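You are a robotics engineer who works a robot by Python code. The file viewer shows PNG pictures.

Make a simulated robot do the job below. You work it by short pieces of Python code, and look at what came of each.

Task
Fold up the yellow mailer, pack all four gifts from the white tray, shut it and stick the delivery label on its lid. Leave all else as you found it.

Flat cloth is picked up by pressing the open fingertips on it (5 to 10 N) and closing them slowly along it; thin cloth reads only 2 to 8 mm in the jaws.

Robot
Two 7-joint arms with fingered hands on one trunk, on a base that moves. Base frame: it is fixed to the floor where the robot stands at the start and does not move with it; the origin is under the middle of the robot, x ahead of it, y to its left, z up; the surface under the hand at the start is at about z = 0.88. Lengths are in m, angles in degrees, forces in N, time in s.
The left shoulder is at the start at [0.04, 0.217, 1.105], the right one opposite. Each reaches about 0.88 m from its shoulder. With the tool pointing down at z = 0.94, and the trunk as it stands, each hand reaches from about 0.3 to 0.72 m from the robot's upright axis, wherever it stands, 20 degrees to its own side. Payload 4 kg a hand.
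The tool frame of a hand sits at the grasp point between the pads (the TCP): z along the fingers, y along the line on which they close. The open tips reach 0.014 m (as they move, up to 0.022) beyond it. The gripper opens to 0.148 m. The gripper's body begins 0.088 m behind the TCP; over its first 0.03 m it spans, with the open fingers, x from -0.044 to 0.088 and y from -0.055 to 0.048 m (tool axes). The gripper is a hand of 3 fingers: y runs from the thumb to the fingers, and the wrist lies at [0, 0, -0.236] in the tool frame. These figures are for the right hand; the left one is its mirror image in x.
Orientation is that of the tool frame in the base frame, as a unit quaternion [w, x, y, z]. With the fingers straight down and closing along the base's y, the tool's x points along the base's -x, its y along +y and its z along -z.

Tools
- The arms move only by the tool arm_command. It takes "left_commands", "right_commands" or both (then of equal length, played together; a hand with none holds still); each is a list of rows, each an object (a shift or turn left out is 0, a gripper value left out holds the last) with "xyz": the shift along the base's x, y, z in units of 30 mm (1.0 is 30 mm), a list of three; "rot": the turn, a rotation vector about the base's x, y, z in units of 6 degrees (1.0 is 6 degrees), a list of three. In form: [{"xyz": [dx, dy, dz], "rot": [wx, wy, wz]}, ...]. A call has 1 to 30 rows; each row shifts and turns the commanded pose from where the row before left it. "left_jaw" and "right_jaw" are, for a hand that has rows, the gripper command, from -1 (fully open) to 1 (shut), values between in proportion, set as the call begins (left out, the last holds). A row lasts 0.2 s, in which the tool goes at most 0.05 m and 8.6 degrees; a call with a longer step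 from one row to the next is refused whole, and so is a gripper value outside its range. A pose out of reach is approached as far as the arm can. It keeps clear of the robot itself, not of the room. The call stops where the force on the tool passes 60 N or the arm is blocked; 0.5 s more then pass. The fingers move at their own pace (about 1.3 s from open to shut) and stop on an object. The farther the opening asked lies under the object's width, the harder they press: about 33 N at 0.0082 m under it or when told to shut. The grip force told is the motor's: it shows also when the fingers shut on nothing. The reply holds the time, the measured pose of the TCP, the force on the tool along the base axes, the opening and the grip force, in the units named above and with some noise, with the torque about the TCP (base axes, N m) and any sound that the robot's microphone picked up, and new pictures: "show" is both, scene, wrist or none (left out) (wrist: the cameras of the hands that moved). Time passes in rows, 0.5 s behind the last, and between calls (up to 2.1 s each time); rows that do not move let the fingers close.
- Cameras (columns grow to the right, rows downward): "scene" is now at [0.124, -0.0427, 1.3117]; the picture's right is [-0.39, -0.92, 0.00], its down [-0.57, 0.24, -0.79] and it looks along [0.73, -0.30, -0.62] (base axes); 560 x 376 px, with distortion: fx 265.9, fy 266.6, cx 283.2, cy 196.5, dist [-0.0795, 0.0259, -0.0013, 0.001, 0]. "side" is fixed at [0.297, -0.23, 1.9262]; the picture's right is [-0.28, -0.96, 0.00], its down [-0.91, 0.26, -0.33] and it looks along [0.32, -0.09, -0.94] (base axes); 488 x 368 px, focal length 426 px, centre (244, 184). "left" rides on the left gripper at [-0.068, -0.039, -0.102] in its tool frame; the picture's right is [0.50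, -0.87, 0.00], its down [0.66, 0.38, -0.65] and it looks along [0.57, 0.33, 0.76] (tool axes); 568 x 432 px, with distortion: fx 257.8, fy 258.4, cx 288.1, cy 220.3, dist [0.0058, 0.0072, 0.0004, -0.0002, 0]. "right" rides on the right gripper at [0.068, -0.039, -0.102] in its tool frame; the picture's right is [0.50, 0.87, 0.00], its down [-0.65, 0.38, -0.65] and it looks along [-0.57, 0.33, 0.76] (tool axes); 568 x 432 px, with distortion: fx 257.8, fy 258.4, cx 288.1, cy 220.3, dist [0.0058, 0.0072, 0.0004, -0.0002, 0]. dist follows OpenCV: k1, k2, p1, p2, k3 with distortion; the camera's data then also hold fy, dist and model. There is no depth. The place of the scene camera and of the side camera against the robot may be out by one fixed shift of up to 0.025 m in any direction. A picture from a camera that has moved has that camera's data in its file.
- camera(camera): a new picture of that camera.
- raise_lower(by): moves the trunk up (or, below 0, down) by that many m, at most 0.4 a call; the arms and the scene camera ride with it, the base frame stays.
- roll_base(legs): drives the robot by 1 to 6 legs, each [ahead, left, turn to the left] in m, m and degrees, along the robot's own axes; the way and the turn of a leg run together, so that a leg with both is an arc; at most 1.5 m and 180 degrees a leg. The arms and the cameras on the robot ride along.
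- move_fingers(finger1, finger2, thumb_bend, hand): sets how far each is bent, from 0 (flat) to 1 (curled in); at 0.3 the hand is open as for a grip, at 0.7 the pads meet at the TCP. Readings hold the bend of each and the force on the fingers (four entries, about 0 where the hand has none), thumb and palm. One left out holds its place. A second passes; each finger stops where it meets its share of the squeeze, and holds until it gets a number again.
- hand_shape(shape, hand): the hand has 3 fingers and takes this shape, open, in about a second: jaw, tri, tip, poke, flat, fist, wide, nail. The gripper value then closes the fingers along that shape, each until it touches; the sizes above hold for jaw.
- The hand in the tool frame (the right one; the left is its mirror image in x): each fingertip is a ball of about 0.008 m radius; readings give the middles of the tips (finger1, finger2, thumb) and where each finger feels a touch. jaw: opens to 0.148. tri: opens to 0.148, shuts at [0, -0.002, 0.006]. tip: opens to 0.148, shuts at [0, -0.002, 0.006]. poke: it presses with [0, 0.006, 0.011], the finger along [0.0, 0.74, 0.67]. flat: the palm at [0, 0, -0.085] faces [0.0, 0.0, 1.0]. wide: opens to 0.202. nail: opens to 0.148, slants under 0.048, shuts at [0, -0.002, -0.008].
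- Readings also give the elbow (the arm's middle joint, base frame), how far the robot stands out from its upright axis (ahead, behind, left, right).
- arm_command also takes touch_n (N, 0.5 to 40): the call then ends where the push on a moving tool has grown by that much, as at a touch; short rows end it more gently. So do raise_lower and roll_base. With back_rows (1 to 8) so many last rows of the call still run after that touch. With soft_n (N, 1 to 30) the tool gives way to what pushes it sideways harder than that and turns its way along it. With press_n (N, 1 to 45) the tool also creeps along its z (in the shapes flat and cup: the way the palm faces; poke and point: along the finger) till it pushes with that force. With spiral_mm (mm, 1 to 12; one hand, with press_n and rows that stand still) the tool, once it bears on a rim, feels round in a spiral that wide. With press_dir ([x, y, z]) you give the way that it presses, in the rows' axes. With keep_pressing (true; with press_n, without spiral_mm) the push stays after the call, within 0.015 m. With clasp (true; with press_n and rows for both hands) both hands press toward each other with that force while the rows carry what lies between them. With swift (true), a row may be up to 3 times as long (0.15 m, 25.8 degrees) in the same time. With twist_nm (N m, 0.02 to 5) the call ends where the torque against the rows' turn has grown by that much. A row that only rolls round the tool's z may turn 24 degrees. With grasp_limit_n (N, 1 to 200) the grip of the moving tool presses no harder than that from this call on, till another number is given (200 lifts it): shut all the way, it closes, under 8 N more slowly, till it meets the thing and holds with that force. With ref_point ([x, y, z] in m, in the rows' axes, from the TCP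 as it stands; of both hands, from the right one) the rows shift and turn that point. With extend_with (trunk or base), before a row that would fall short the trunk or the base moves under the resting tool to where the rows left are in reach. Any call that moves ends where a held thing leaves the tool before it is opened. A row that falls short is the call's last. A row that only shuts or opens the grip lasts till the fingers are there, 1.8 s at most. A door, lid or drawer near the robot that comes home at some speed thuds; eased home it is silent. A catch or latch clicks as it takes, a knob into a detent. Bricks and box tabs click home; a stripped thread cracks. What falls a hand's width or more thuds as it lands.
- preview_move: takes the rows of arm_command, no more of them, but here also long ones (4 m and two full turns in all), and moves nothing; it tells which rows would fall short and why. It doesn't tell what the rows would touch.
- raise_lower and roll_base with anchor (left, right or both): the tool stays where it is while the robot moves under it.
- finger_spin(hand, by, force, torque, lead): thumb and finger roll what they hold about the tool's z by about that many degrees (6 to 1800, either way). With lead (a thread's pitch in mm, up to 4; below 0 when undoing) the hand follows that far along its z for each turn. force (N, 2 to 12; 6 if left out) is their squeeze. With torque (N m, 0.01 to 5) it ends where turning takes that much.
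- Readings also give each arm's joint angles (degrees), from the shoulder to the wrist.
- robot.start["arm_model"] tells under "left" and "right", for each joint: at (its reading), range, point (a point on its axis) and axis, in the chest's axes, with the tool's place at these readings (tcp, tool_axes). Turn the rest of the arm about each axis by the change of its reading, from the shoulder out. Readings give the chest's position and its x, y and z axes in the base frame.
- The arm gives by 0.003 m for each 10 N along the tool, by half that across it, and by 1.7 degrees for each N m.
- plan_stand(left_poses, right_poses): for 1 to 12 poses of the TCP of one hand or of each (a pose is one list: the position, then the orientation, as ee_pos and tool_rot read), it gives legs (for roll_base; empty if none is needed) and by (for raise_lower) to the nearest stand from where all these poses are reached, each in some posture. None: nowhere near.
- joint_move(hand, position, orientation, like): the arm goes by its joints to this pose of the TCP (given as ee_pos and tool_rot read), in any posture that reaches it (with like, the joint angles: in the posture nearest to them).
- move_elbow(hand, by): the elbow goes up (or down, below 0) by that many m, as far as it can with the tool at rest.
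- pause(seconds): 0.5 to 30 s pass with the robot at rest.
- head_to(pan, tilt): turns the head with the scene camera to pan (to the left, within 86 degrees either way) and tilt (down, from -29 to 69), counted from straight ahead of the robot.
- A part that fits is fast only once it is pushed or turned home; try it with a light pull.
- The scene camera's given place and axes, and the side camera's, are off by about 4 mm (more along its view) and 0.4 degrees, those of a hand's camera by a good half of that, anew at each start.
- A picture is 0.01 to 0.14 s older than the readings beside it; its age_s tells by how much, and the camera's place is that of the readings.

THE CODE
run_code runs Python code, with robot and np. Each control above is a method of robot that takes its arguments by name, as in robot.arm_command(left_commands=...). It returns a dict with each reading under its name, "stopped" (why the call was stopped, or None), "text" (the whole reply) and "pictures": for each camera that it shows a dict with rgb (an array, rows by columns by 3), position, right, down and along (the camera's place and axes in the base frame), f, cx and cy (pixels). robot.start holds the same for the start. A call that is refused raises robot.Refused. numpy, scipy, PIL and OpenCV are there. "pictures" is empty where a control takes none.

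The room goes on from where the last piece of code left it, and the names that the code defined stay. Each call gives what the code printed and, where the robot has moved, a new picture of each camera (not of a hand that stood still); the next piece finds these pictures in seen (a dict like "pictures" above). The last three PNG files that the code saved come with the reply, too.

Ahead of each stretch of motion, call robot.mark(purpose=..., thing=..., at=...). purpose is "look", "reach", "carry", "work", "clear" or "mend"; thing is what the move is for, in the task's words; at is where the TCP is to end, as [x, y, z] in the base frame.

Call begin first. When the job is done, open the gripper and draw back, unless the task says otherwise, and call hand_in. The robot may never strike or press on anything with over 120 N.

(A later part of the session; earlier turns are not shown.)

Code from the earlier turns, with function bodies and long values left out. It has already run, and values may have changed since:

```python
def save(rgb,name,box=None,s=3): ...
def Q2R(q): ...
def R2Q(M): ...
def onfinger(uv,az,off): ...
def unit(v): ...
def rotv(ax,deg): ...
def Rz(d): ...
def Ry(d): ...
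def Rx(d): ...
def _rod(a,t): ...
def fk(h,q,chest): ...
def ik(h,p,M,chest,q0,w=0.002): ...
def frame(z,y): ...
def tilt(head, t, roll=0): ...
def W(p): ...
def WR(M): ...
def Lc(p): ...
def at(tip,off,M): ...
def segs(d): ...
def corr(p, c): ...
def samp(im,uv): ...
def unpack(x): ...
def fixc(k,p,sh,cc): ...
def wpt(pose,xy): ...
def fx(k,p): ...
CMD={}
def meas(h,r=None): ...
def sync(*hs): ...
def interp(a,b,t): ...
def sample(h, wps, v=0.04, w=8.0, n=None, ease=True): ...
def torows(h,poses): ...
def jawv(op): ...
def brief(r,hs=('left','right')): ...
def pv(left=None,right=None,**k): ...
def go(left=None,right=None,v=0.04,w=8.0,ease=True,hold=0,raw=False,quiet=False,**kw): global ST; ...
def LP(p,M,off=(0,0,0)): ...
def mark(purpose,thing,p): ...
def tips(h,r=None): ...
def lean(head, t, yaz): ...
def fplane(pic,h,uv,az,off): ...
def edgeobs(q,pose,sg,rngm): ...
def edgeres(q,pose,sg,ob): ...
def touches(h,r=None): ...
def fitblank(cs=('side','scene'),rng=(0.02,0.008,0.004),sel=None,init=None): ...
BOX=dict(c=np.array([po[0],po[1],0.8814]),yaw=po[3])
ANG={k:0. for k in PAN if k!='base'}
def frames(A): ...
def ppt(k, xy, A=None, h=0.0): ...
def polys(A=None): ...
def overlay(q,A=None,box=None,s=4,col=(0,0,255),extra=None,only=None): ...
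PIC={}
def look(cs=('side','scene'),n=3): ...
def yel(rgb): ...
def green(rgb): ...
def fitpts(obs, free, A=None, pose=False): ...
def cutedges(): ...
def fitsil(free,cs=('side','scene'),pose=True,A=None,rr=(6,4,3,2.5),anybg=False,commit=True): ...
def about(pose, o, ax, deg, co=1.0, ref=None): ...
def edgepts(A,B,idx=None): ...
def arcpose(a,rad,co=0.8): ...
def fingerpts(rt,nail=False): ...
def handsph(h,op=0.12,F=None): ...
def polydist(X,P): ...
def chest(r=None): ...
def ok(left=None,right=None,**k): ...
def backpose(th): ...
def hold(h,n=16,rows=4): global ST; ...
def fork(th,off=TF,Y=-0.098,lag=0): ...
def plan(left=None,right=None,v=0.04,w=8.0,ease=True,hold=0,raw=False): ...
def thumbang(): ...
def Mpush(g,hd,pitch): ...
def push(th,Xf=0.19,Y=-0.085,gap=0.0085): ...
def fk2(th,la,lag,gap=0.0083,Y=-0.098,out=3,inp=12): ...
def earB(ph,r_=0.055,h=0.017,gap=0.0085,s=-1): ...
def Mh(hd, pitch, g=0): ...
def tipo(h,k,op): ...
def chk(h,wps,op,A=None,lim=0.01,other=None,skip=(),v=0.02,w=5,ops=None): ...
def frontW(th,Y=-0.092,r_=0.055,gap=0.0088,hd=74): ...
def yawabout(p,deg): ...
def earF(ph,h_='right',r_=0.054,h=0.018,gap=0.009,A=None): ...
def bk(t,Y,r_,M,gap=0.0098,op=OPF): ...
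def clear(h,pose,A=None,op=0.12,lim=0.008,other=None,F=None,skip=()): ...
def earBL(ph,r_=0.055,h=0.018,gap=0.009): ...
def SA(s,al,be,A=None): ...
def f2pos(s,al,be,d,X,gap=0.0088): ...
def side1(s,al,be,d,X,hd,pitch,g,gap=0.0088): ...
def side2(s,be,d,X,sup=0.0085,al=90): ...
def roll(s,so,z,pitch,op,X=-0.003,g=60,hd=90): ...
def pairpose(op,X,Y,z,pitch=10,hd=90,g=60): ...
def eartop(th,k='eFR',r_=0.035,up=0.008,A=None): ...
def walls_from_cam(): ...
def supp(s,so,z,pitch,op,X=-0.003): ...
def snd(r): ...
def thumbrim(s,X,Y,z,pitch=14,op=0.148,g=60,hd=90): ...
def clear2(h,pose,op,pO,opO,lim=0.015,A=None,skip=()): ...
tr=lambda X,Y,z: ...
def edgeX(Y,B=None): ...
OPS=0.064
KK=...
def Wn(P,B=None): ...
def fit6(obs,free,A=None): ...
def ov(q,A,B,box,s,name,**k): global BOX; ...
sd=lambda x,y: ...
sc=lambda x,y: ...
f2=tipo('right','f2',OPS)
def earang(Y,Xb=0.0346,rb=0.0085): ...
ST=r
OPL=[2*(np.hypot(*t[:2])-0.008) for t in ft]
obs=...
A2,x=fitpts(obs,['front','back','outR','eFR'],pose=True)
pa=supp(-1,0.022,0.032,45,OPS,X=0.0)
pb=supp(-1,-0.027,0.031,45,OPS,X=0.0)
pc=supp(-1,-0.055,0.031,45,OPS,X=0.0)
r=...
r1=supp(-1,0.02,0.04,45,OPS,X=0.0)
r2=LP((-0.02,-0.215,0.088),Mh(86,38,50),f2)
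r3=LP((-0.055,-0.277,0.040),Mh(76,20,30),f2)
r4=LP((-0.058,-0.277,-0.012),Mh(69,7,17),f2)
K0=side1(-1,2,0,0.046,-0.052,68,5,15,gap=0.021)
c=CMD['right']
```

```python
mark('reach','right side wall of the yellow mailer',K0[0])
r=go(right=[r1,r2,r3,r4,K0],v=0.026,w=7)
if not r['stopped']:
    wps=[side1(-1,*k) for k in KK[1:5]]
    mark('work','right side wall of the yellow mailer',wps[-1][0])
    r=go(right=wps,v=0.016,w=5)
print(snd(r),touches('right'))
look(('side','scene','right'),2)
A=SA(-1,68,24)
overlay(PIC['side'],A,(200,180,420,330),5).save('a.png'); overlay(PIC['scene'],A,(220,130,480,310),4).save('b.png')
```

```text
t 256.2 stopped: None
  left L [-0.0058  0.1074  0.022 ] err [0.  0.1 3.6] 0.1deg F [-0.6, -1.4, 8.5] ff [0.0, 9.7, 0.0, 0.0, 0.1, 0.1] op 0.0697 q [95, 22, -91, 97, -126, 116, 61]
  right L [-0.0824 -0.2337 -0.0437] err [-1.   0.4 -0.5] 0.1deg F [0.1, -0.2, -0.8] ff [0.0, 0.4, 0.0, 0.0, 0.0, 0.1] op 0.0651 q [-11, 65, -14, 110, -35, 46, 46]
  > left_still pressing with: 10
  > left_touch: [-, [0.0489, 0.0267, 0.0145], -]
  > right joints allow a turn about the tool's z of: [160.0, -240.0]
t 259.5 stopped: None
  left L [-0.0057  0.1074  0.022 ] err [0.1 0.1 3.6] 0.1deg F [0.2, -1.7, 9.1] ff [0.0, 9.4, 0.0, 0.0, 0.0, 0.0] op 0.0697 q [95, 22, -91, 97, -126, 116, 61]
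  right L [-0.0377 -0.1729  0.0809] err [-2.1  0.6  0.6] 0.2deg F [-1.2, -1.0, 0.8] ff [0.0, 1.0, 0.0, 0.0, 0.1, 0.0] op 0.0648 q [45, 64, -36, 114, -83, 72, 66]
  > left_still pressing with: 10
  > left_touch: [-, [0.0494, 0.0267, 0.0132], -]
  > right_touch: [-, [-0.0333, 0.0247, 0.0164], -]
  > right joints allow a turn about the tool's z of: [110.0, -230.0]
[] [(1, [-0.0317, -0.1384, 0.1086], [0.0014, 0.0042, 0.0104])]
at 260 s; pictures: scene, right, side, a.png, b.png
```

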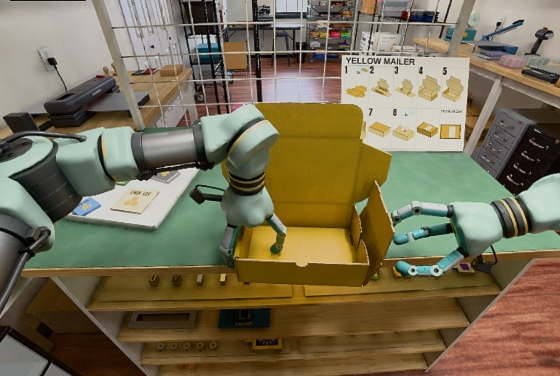

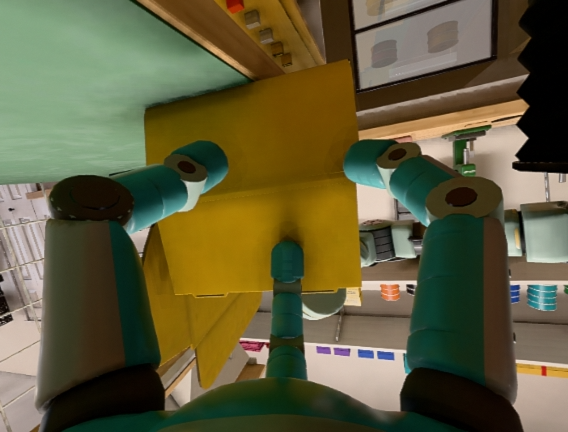

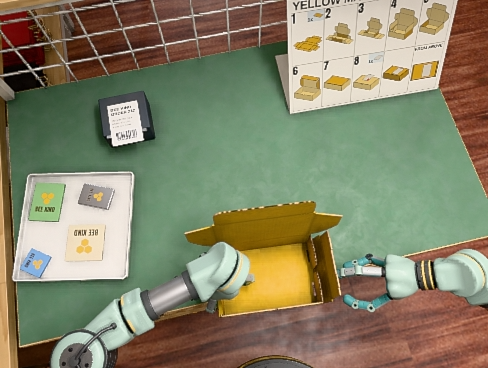

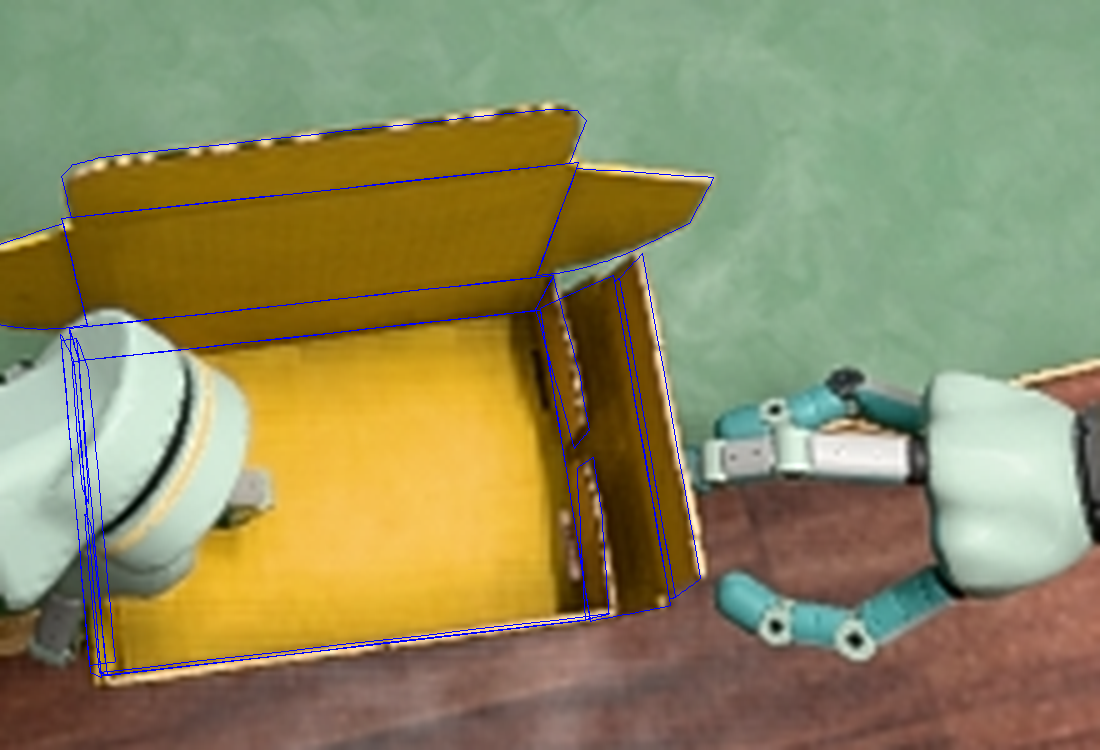

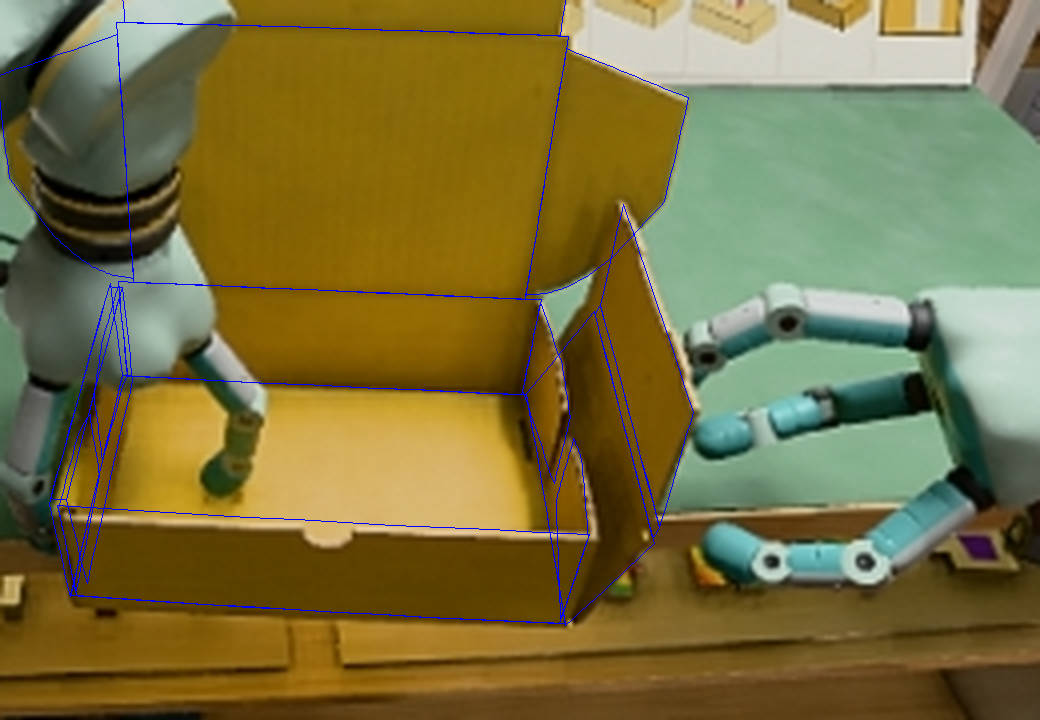

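```python
ANG.update(eFR=88,eBR=88)
S2=[(54,.033),(80,.036),(100,.04),(120,.043),(135,.054)]
P2=[side1(-1,*KK[5])]
for be,d in S2:
    p,pit,zs=side2(-1,be,d,-0.002,sup=0.008); P2.append(p)
    print(be,d,round(pit,1),round(zs,3),clear2('right',p,OPS,meas('left'),OPL,0.008,SA(-1,90,be)))
ok(right=P2)
print(Lc(tips('left')).round(4))
```

```text
54 0.033 33.0 0.052 {'f1d-eFR': 4, 'f1T-eFR': 1, 'thd-eBR': 4, 'thT-eBR': 1, 'f1d-outR': 3, 'f1T-outR': -1, 'thd-outR': 3, 'thT-outR': -1, 'f2d-innR': 4, 'f2T-innR': 0, 'f2T-other f2m': 124}
80 0.036 50.7 0.051 {'f1d-eFR': 3, 'f1T-eFR': 1, 'thd-eBR': 3, 'thT-eBR': 1, 'f1d-outR': 2, 'f1T-outR': -1, 'thd-outR': 2, 'thT-outR': -1, 'f2d-innR': 4, 'f2T-innR': 0, 'f2T-other f2m': 108}
100 0.04 64.8 0.05 {'f1d-eFR': 3, 'f1T-eFR': 1, 'thd-eBR': 2, 'thT-eBR': 1, 'f1d-outR': 1, 'f1T-outR': -1, 'thd-outR': 1, 'thT-outR': -1, 'f2d-innR': 4, 'f2T-innR': 0, 'f2T-other f2m': 97}
120 0.043 68.2 0.037 {'f1d-eFR': 2, 'f1T-eFR': 1, 'thd-eBR': 2, 'thT-eBR': 1, 'f1d-outR': 1, 'f1T-outR': -1, 'thd-outR': 1, 'thT-outR': -1, 'f2d-innR': 3, 'f2T-innR': 0, 'f2d-other f2m': 95}
135 0.054 78.9 0.028 {'f1m-eFR': 8, 'f1d-eFR': 2, 'f1T-eFR': 1, 'thm-eBR': 8, 'thd-eBR': 2, 'thT-eBR': 1, 'f1m-outR': 6, 'f1d-outR': 0, 'f1T-outR': -1, 'thm-outR': 6, 'thd-outR': 0, 'thT-outR': -1, 'f2d-innR': 3, 'f2T-innR': 0, 'f2m-other f2m': 89}
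preview 9 rows: every row is in reach
right fingertips at the last pose, as now bent (base frame): [[0.355, -0.414, 0.908], [0.399, -0.361, 0.92], [0.423, -0.426, 0.908]]
[[-0.0486  0.123   0.0183]
 [-0.0057  0.0535  0.0124]
 [ 0.035   0.1319  0.0178]]
at 260 s; pictures: scene, side
```

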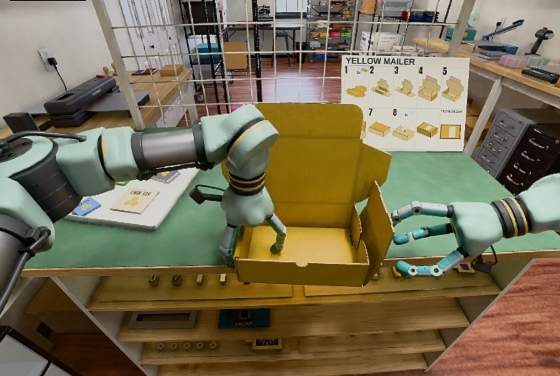

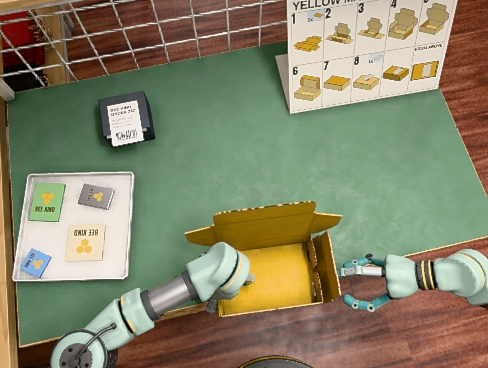

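```python
mark('work','right side wall of the yellow mailer',P2[-1][0])
r=go(right=P2[:4],v=0.014,w=6)
print(touches('right'))
if not r['stopped'] and np.linalg.norm(r['right_force'] if 'right_force' in r else [0])<10:
    r=go(right=P2[4:],v=0.005,w=3,touch_n=12,ease=False)
print(snd(r),touches('right'),Lc(tips('right')).round(4))
look(('side','scene','right'),2)
A=SA(-1,90,135)
overlay(PIC['side'],A,(200,180,420,330),5,only=['outR','rimR','innR','front','back']).save('a.png'); overlay(PIC['scene'],A,(220,130,480,310),4,only=['outR','rimR','innR','front','back']).save('b.png')
```

```text
t 262.5 stopped: None
  left L [-0.0068  0.1097  0.0221] err [-0.6  2.5  3.7] 0.2deg F [0.9, 0.3, 9.5] ff [0.8, 9.6, 0.0, 0.0, 0.1, 0.0] op 0.0698 q [95, 22, -91, 97, -126, 116, 61]
  right L [-0.0038 -0.1066  0.0646] err [-1.7  1.1  0.8] 0.4deg F [1.2, -0.4, 2.5] ff [0.7, 2.0, 0.1, 0.0, 0.0, 0.0] op 0.0652 q [80, 43, -65, 108, -114, 103, 66]
  > left_still pressing with: 10
  > left_touch: [[-0.0292, 0.0318, 0.0061], [0.0439, 0.0296, 0.0141], -]
  > right_touch: [[0.0319, 0.0231, 0.0137], [-0.0354, 0.0207, 0.0154], -]
  > right joints allow a turn about the tool's z of: [140.0, -240.0]
[(0, [-0.0397, -0.1153, 0.0452], [-0.0034, 0.003, 0.0076]), (1, [-0.0041, -0.063, 0.0684], [0.0006, 0.0011, 0.0098])]
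t 264.3 stopped: None
  left L [-0.0069  0.11    0.0221] err [-0.6  2.8  3.7] 0.2deg F [0.3, 1.4, 8.9] ff [0.5, 9.5, 0.1, 0.1, 0.0, 0.0] op 0.0697 q [95, 22, -91, 97, -126, 116, 61]
  right L [-0.003  -0.1009  0.0398] err [-0.4  3.7  1.7] 0.6deg F [-1.8, 0.1, 3.4] ff [1.2, 2.6, 0.1, 0.1, 0.0, 0.1] op 0.0651 q [86, 37, -76, 106, -122, 111, 67]
  > left_still pressing with: 10
  > left_touch: [[-0.0296, 0.0325, 0.0058], [0.0442, 0.0279, 0.0137], -]
  > right_touch: [[0.029, 0.0229, 0.0068], [-0.0299, 0.0184, 0.0098], -]
  > right joints allow a turn about the tool's z of: [130.0, -240.0]
[] [(0, [-0.0373, -0.1132, 0.0304], [-0.0063, 0.0028, 0.0007]), (1, [-0.0042, -0.0646, 0.0372], [0.0036, -0.0021, 0.0039])] [[-0.0379 -0.12    0.0297]
 [-0.0043 -0.0613  0.0419]
 [ 0.032  -0.1194  0.0305]]
at 264 s; pictures: scene, right, side, a.png, b.png
```

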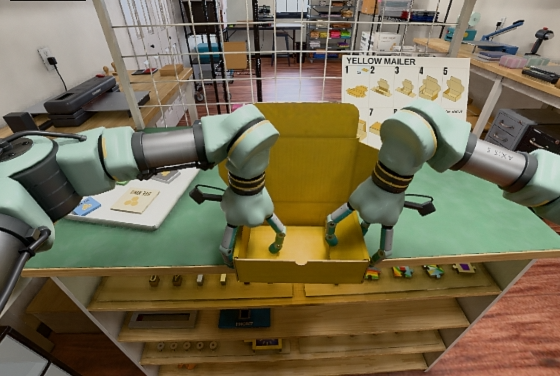

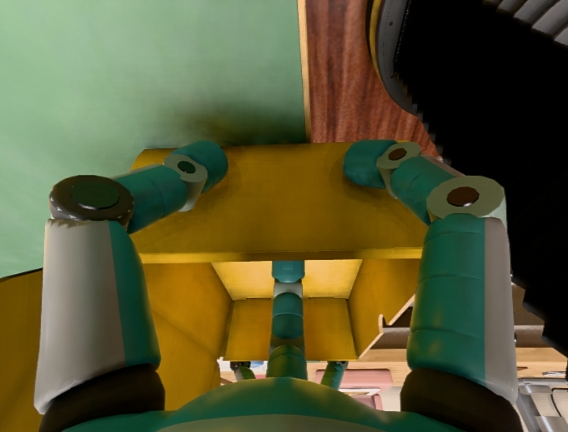

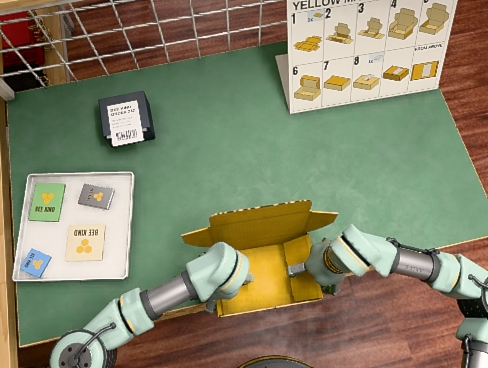

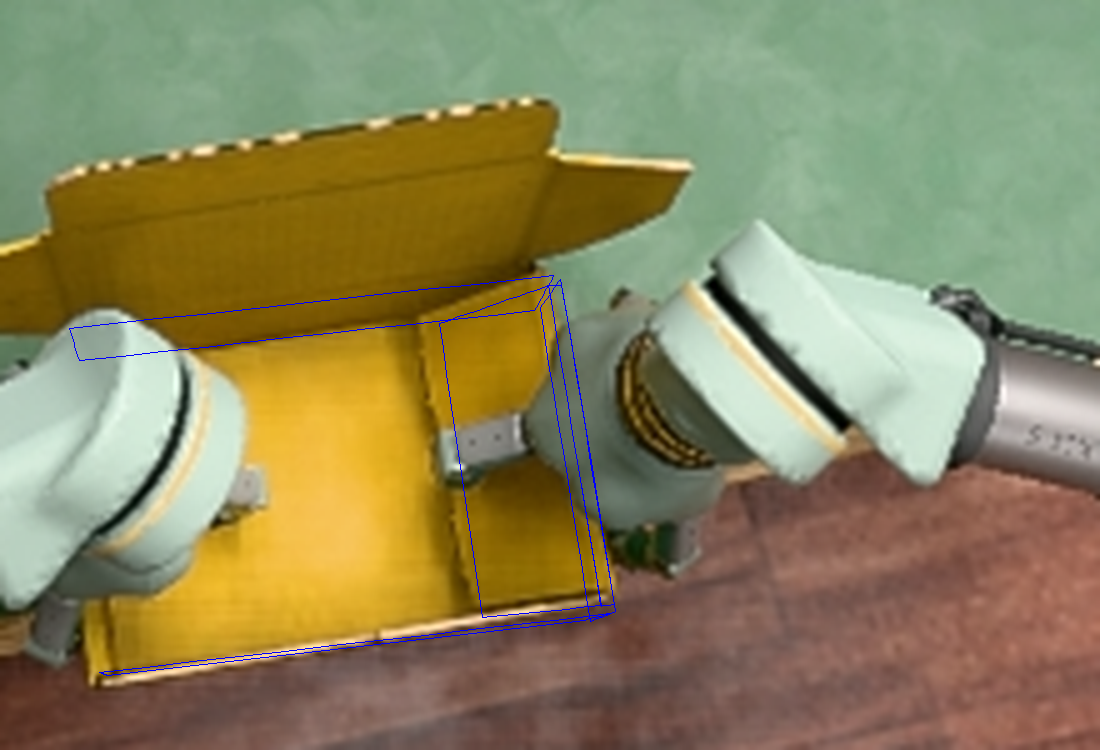

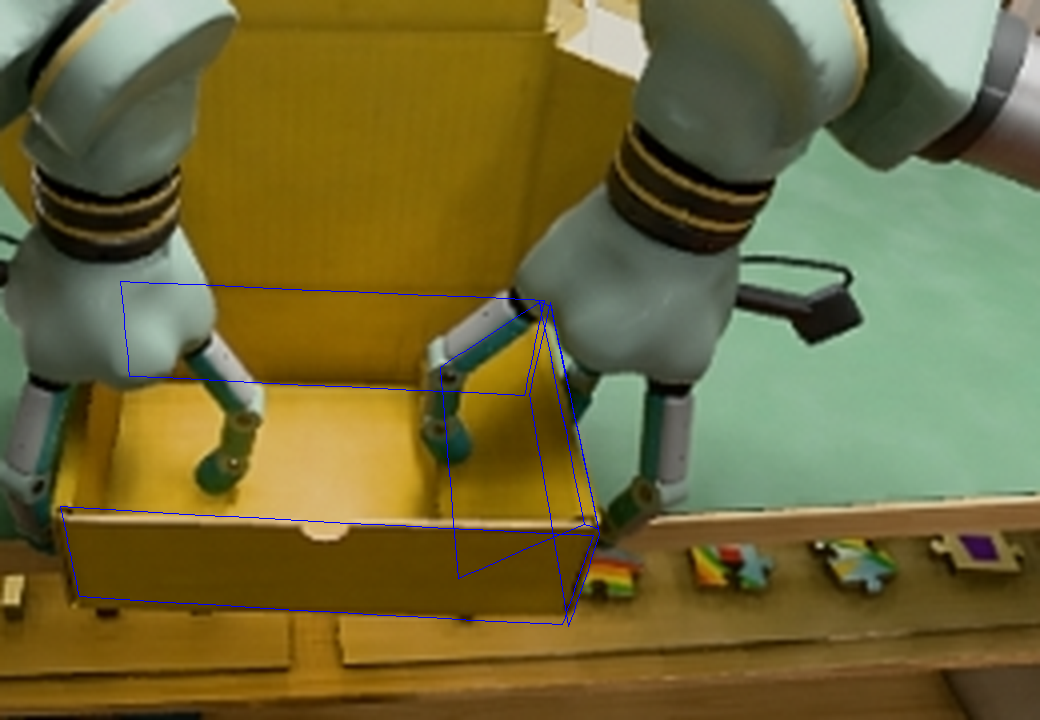

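```python
ANG.update(SA(-1,90,135))
fitsil(['lid','dustR','dustL'],rr=(5,4,3,2.5))
print(BOX,Lc(tips('right')).round(4),touches('right'),[round(edgeX(y),4) for y in (0.115,0,-0.11)])
overlay(PIC['side'],None,(200,180,420,330),5).save('a.png'); overlay(PIC['scene'],None,(220,130,480,310),4).save('b.png')
pc=supp(-1,0.0085,0.028,88,0.0155,X=0.002); print(Lc(pc[0]),Lc(CMD['right'][0]),clear('right',pc,SA(-1,90,180),0.0155,0.008)); ok(right=[pc])
```

```text
{'lid': '-3.4±0.2', 'dustR': '5.7±1.0', 'dustL': '0.7±1.3', 'dx': '3.0±0.8', 'dy': '2.1±0.3', 'dyaw': '3.0±0.2'} [('side', 135), ('scene', 77)] rms 0.90
{'c': array([ 0.4162, -0.2973,  0.88  ]), 'yaw': np.float64(-6.929093723680942)} [[-0.0469 -0.1203  0.0297]
 [-0.0102 -0.0634  0.0419]
 [ 0.023  -0.1233  0.0305]] [(0, [-0.0459, -0.1135, 0.0304], [-0.0063, 0.0028, 0.0007]), (1, [-0.0103, -0.0667, 0.0372], [0.0036, -0.0021, 0.0039])] [np.float64(-0.0324), np.float64(-0.0253), np.float64(-0.0184)]
[ 0.002  -0.1158  0.0343] [-0.0102 -0.1067  0.0381] {'f1m-eFR': 8, 'f1d-eFR': 1, 'f1T-eFR': 1, 'f2T-eFR': 8, 'f2T-eBR': 7, 'thm-eBR': 8, 'thd-eBR': 2, 'thT-eBR': 1, 'f1m-outR': 7, 'f1d-outR': 1, 'f1T-outR': 0, 'f2T-outR': 7, 'thm-outR': 7, 'thd-outR': 1, 'thT-outR': 0, 'f1d-innR': 8, 'f1T-innR': 7, 'f2d-innR': 1, 'f2T-innR': 0, 'thd-innR': 8, 'thT-innR': 7}
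preview 2 rows: every row is in reach
right fingertips at the last pose, as now bent (base frame): [[0.366, -0.428, 0.907], [0.407, -0.372, 0.909], [0.435, -0.436, 0.907]]
at 264 s; pictures: scene, side, a.png, b.png
```

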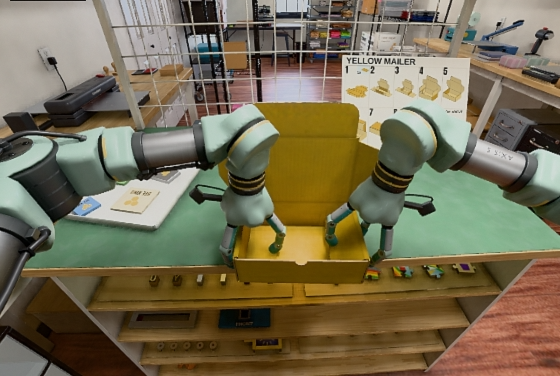

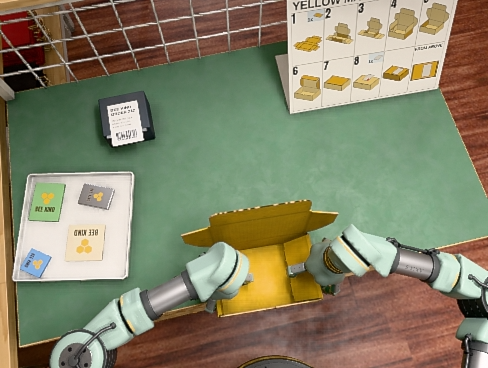

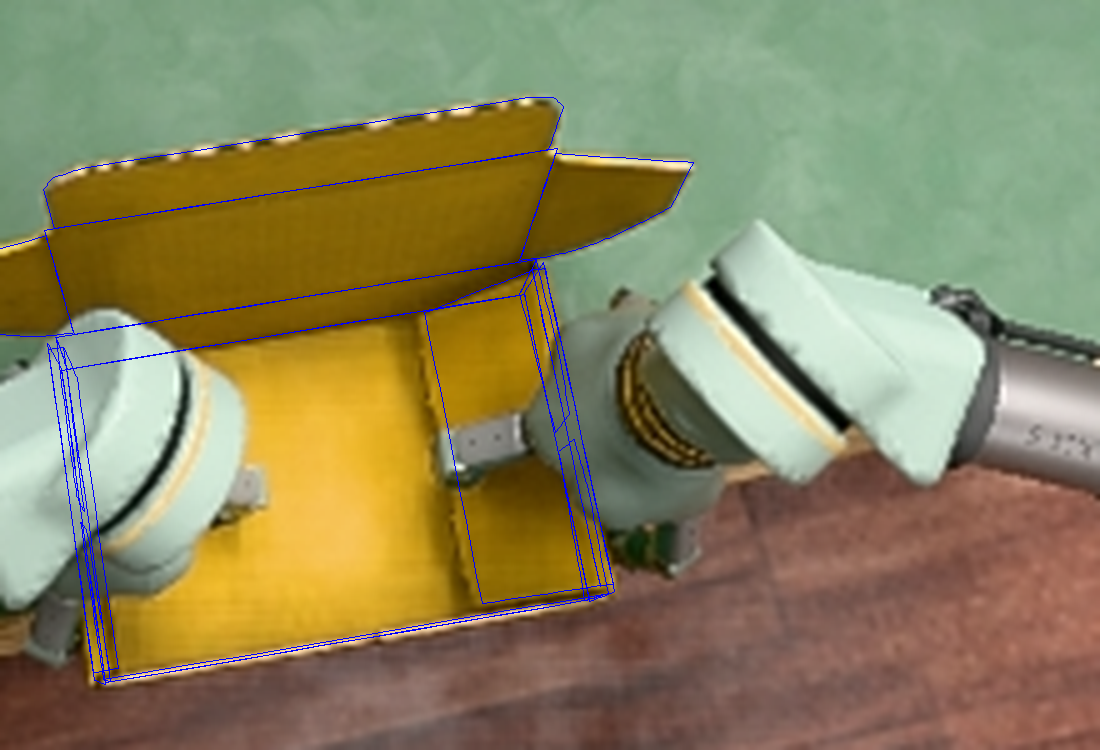

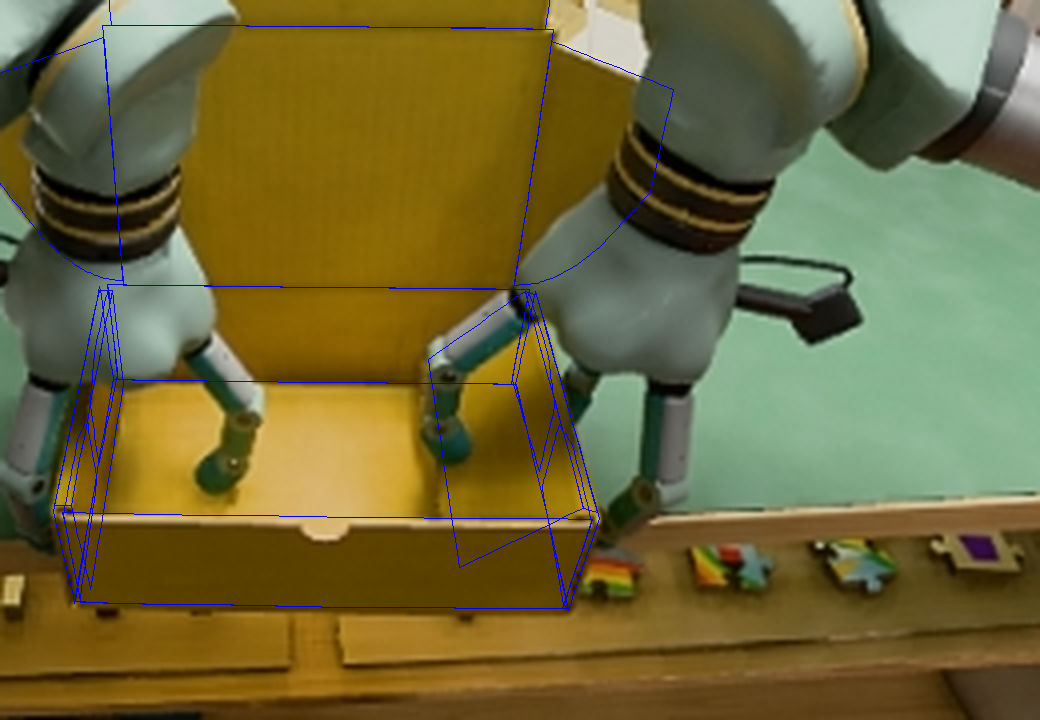

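```python
pc=supp(-1,0.0085,0.027,89,0.0155,X=-0.007)
RR=sample('right',[pc],n=2,ease=False)+[pc]*4
ok(right=RR,raw=True)
mark('work','right inner wall of the yellow mailer',pc[0])
r=go(right=RR,raw=True,right_jaw=1,grasp_limit_n=10)
print(snd(r),touches('right'),Lc(tips('right')).round(4),r['right_bend'])
look(('side','scene','right','left'),2)
A=SA(-1,90,180)
overlay(PIC['side'],A,(200,180,420,330),5,only=['outR','rimR','innR','front','back']).save('a.png'); overlay(PIC['scene'],A,(220,130,480,310),4,only=['outR','rimR','innR','front','back']).save('b.png'); save(PIC['left']['rgb'],'c.png',(170,270,420,432),4)
```

```text
preview 6 rows: every row is in reach
right fingertips at the last pose, as now bent (base frame): [[0.357, -0.427, 0.906], [0.398, -0.371, 0.907], [0.426, -0.435, 0.906]]
t 266.0 stopped: None
  left L [-0.0039  0.1079  0.0221] err [-0.6  2.9  3.7] 0.2deg F [0.8, 0.1, 10.0] ff [0.7, 9.6, 0.1, 0.0, 0.0, 0.0] op 0.0697 q [95, 22, -91, 97, -126, 116, 61]
  right L [-0.0073 -0.1148  0.0336] err [-0.1  1.   0.5] 0.4deg F [-0.6, 0.7, 2.1] ff [0.1, 1.6, 0.0, 0.0, 0.1, 0.0] op 0.0376 q [92, 33, -84, 104, -126, 116, 63]
  > left_mean force: [0.98, 0.77, 9.82]
  > left_still pressing with: 10
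  > left_touch: [[-0.0291, 0.0318, 0.0057], [0.0456, 0.0284, 0.0137], -]
  > right_mean force: [-0.43, 1.0, 1.73]
  > right_touch: [-, [-0.0325, 0.0186, 0.0085], -]
  > right joints allow a turn about the tool's z of: [130.0, -240.0]
[] [(1, [-0.0072, -0.0772, 0.0259], [0.0044, -0.0035, 0.0026])] [[-0.0247 -0.1242  0.0275]
 [-0.008  -0.0716  0.0286]
 [ 0.0116 -0.1253  0.0265]] [0.64, 0.51, 0.62]
at 266 s; pictures: scene, right, side, a.png, b.png, c.png
```

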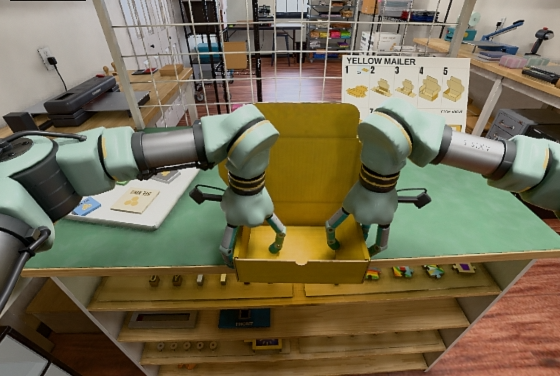

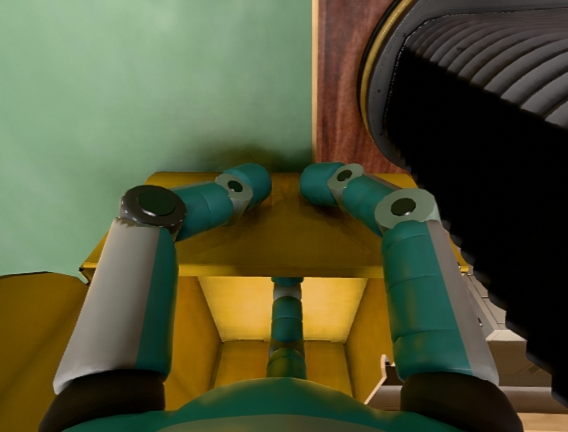

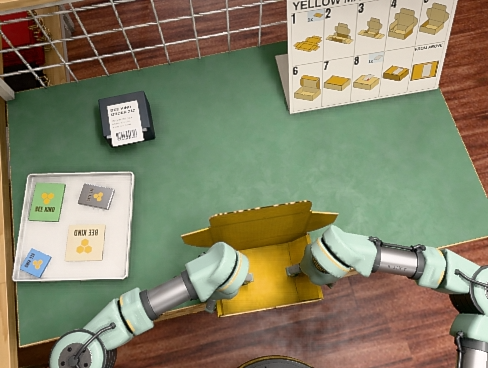

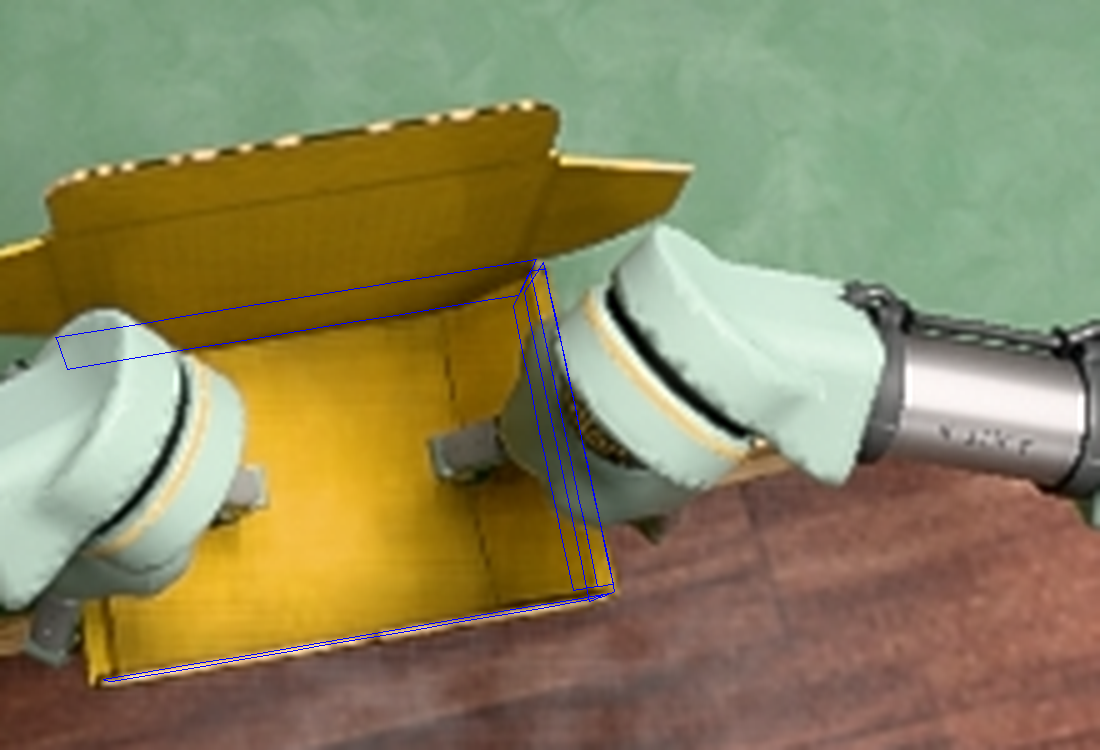

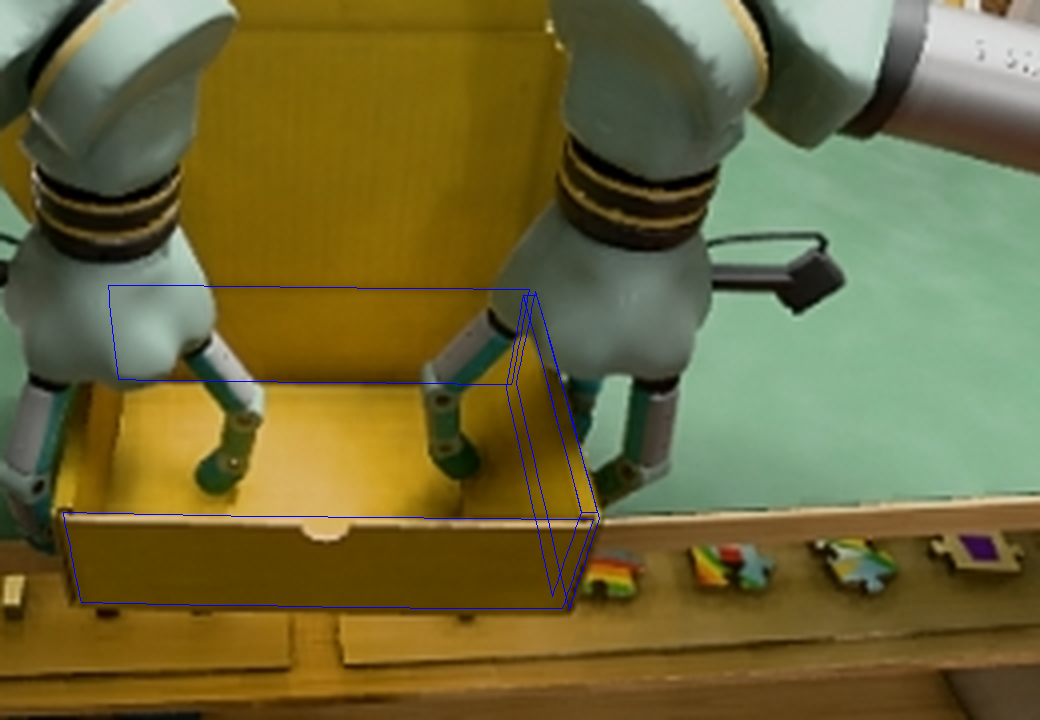

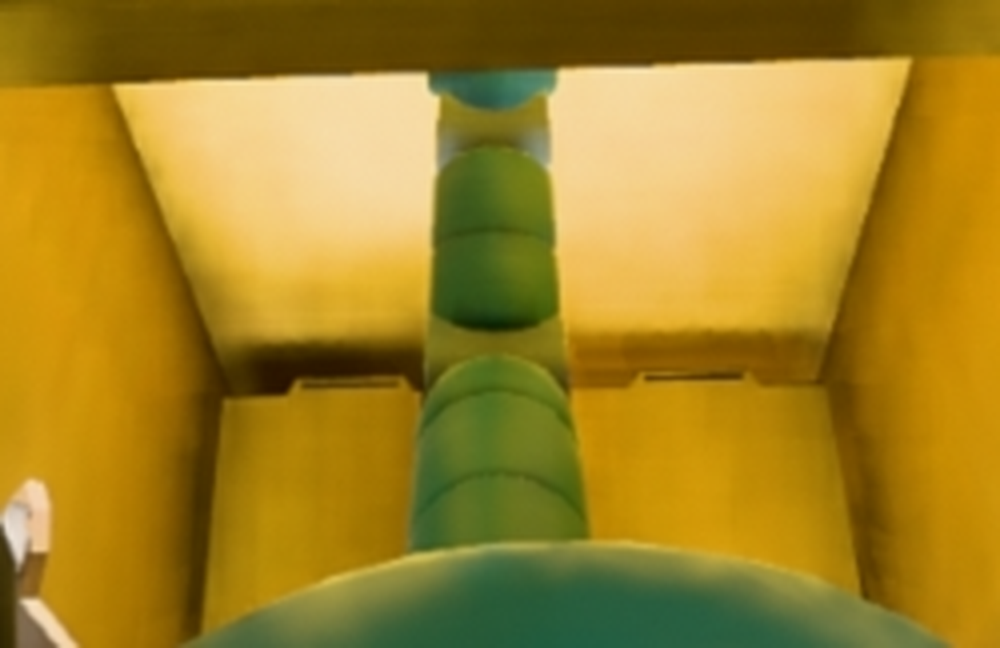

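```python
pc2=(pc[0]+WR(np.eye(3))@np.array([0,0.003,0]),pc[1])
r=go(right=[pc2]*6,raw=True)
print(snd(r),touches('right'),Lc(tips('right')).round(4),r['right_bend'])
look(('side','scene','left'),2)
overlay(PIC['scene'],A,(220,130,480,310),4,only=['outR','rimR','innR','front','back']).save('b.png'); save(PIC['left']['rgb'],'c.png',(170,270,420,432),4)
```

```text
t 268.1 stopped: None
  left L [-0.0032  0.108   0.0221] err [0.1 2.9 3.7] 0.3deg F [0.3, 4.6, 10.1] ff [2.5, 9.7, 0.1, 0.0, 0.0, 0.0] op 0.0696 q [95, 22, -91, 97, -126, 116, 61]
  right L [-0.0066 -0.1147  0.0311] err [ 0.2 -2.  -2. ] 0.3deg F [0.7, -6.9, 0.2] ff [0.0, 2.7, 0.0, 0.0, 9.8, 0.0] op 0.0167 q [92, 33, -84, 104, -126, 116, 64]
  > left_mean force: [0.61, 2.73, 9.76]
  > left_still pressing with: 10
  > left_touch: [[-0.0321, 0.0304, 0.0045], [0.0444, 0.0226, 0.0139], -]
  > right_mean force: [0.73, -6.26, 2.59]
  > right_touch: [-, [-0.0251, 0.0158, 0.0072], [-0.0034, -0.0036, 0.006]]
  > right joints allow a turn about the tool's z of: [130.0, -240.0]
[] [(1, [-0.0076, -0.0849, 0.0244], [0.0059, -0.003, 0.0022]), (2, [-0.0017, -0.1134, 0.0251], [-0.0023, 0.0033, 0.0003])] [[-0.0142 -0.1189  0.0277]
 [-0.0073 -0.0783  0.0267]
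 [-0.     -0.1171  0.0254]] [0.71, 0.55, 0.7]
at 268 s; pictures: scene, right, side, b.png, c.png
```

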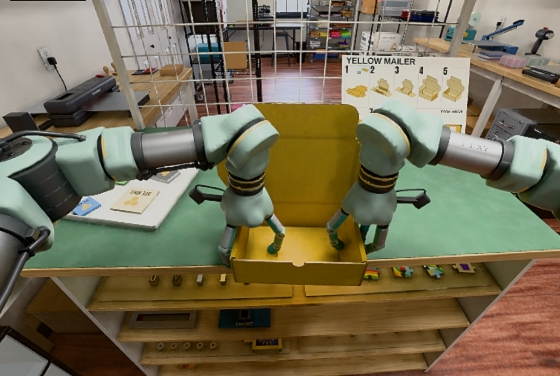

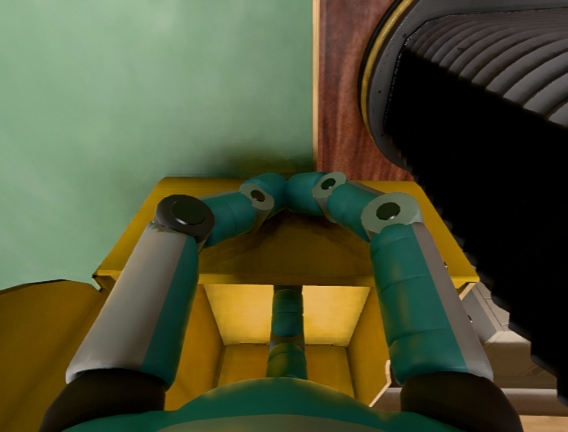

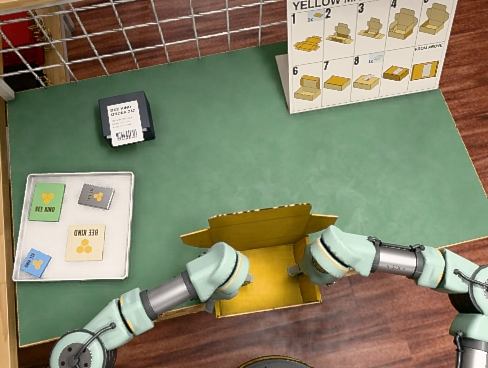

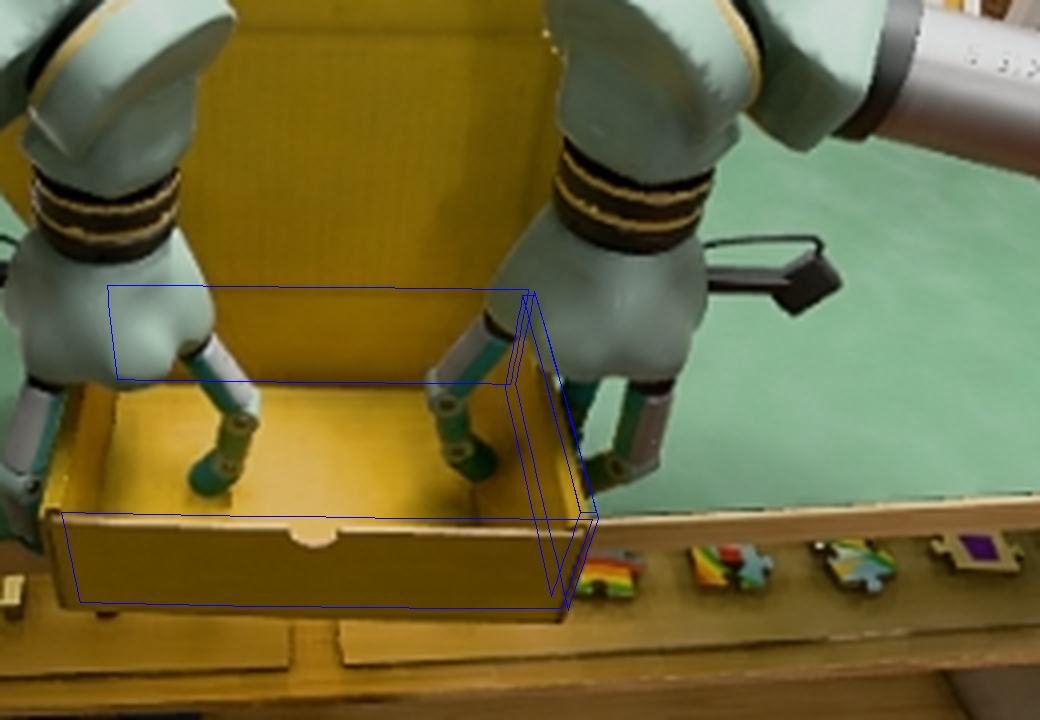

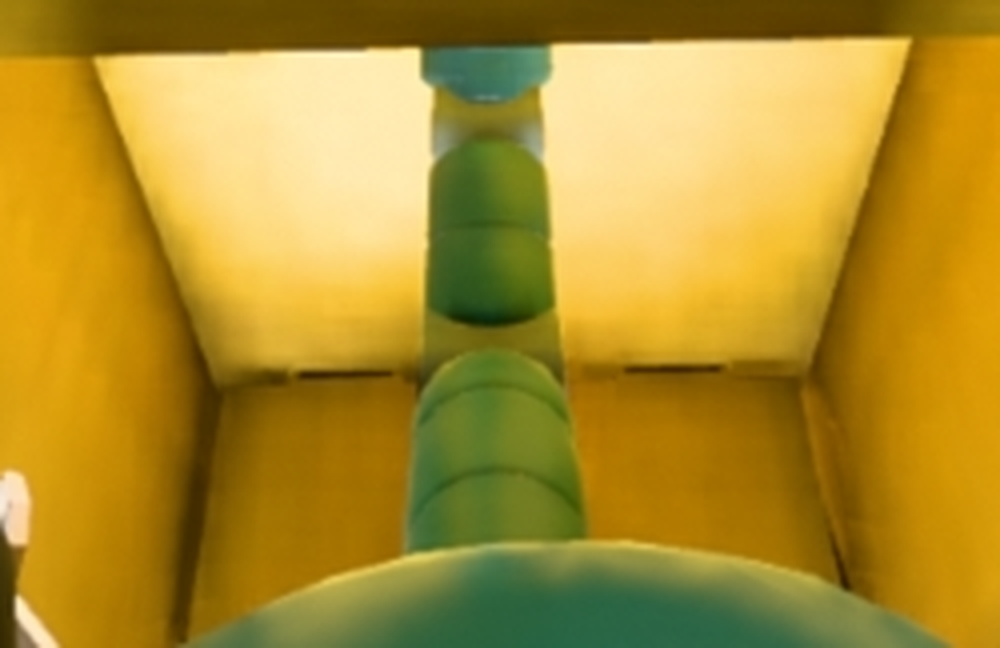

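```python
ANG.update(SA(-1,90,155))
BOX['yaw']-=1.5; BOX['c']=BOX['c']+[-0.002,0.004,0]
fitsil(['lid','dustR','dustL'],rr=(5,4,3,2.5))
print(BOX,Lc(tips('right')).round(4),[round(edgeX(y),4) for y in (0.115,0,-0.11)])
overlay(PIC['scene'],None,(220,130,480,310),4).save('b.png')
pR=meas('right'); OPR=[0.002,0.024,0.002]; A=SA(-1,90,180)
for X in (-0.03,0.02,0.03):
  for g,pit,hd in ((50,14,90),(50,14,100),(40,14,100),(50,25,100),(60,5,95),(30,14,90)):
    p=thumbrim(-1,X,-0.108,0.079,pitch=pit,g=g,hd=hd); print(X,g,pit,hd,clear2('left',p,0.148,pR,OPR,0.008,A,skip=('outR','rimR','innR','eFR','eBR')))
```

```text
{'lid': '-2.8±0.2', 'dustR': '5.7±1.1', 'dustL': '1.7±1.3', 'dx': '-0.1±0.8', 'dy': '0.1±0.3', 'dyaw': '0.4±0.2'} [('side', 110), ('scene', 66)] rms 0.81
{'c': array([ 0.414 , -0.2931,  0.88  ]), 'yaw': np.float64(-8.070139532177022)} [[-0.0091 -0.1229  0.0277]
 [-0.003  -0.0823  0.0267]
 [ 0.005  -0.1208  0.0254]] [np.float64(-0.0324), np.float64(-0.0229), np.float64(-0.0139)]
-0.03 50 14 90 {'thm-other f2p': 16}
-0.03 50 14 100 {'cam-front': -6, 'thm-other f2p': 11}
-0.03 40 14 100 {'cam-front': 6, 'f2d-other wrist': 2}
-0.03 50 25 100 {'thm-other f2p': 11}
-0.03 60 5 95 {'cam-front': -3, 'thm-other f2p': 14}
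-0.03 30 14 90 {'f2d-other wrist': -23}
0.02 50 14 90 {'cam-front': 0, 'f2d-other wrist': -21}
0.02 50 14 100 {'f2d-other wrist': -19}
0.02 40 14 100 {'f2d-other wrist': -38}
0.02 50 25 100 {'f2m-other wrist': -17}
0.02 60 5 95 {'thm-other f2p': 0}
0.02 30 14 90 {'f2m-other wrist': -32}
0.03 50 14 90 {'f2d-other wrist': -28}
0.03 50 14 100 {'f2d-other wrist': -26}
0.03 40 14 100 {'wrist-dustL': 7, 'f2d-other wrist': -39}
0.03 50 25 100 {'f2m-other wrist': -24}
0.03 60 5 95 {'f2T-other wrist': -6}
0.03 30 14 90 {'f2m-other wrist': -24}
at 268 s; pictures: b.png
```

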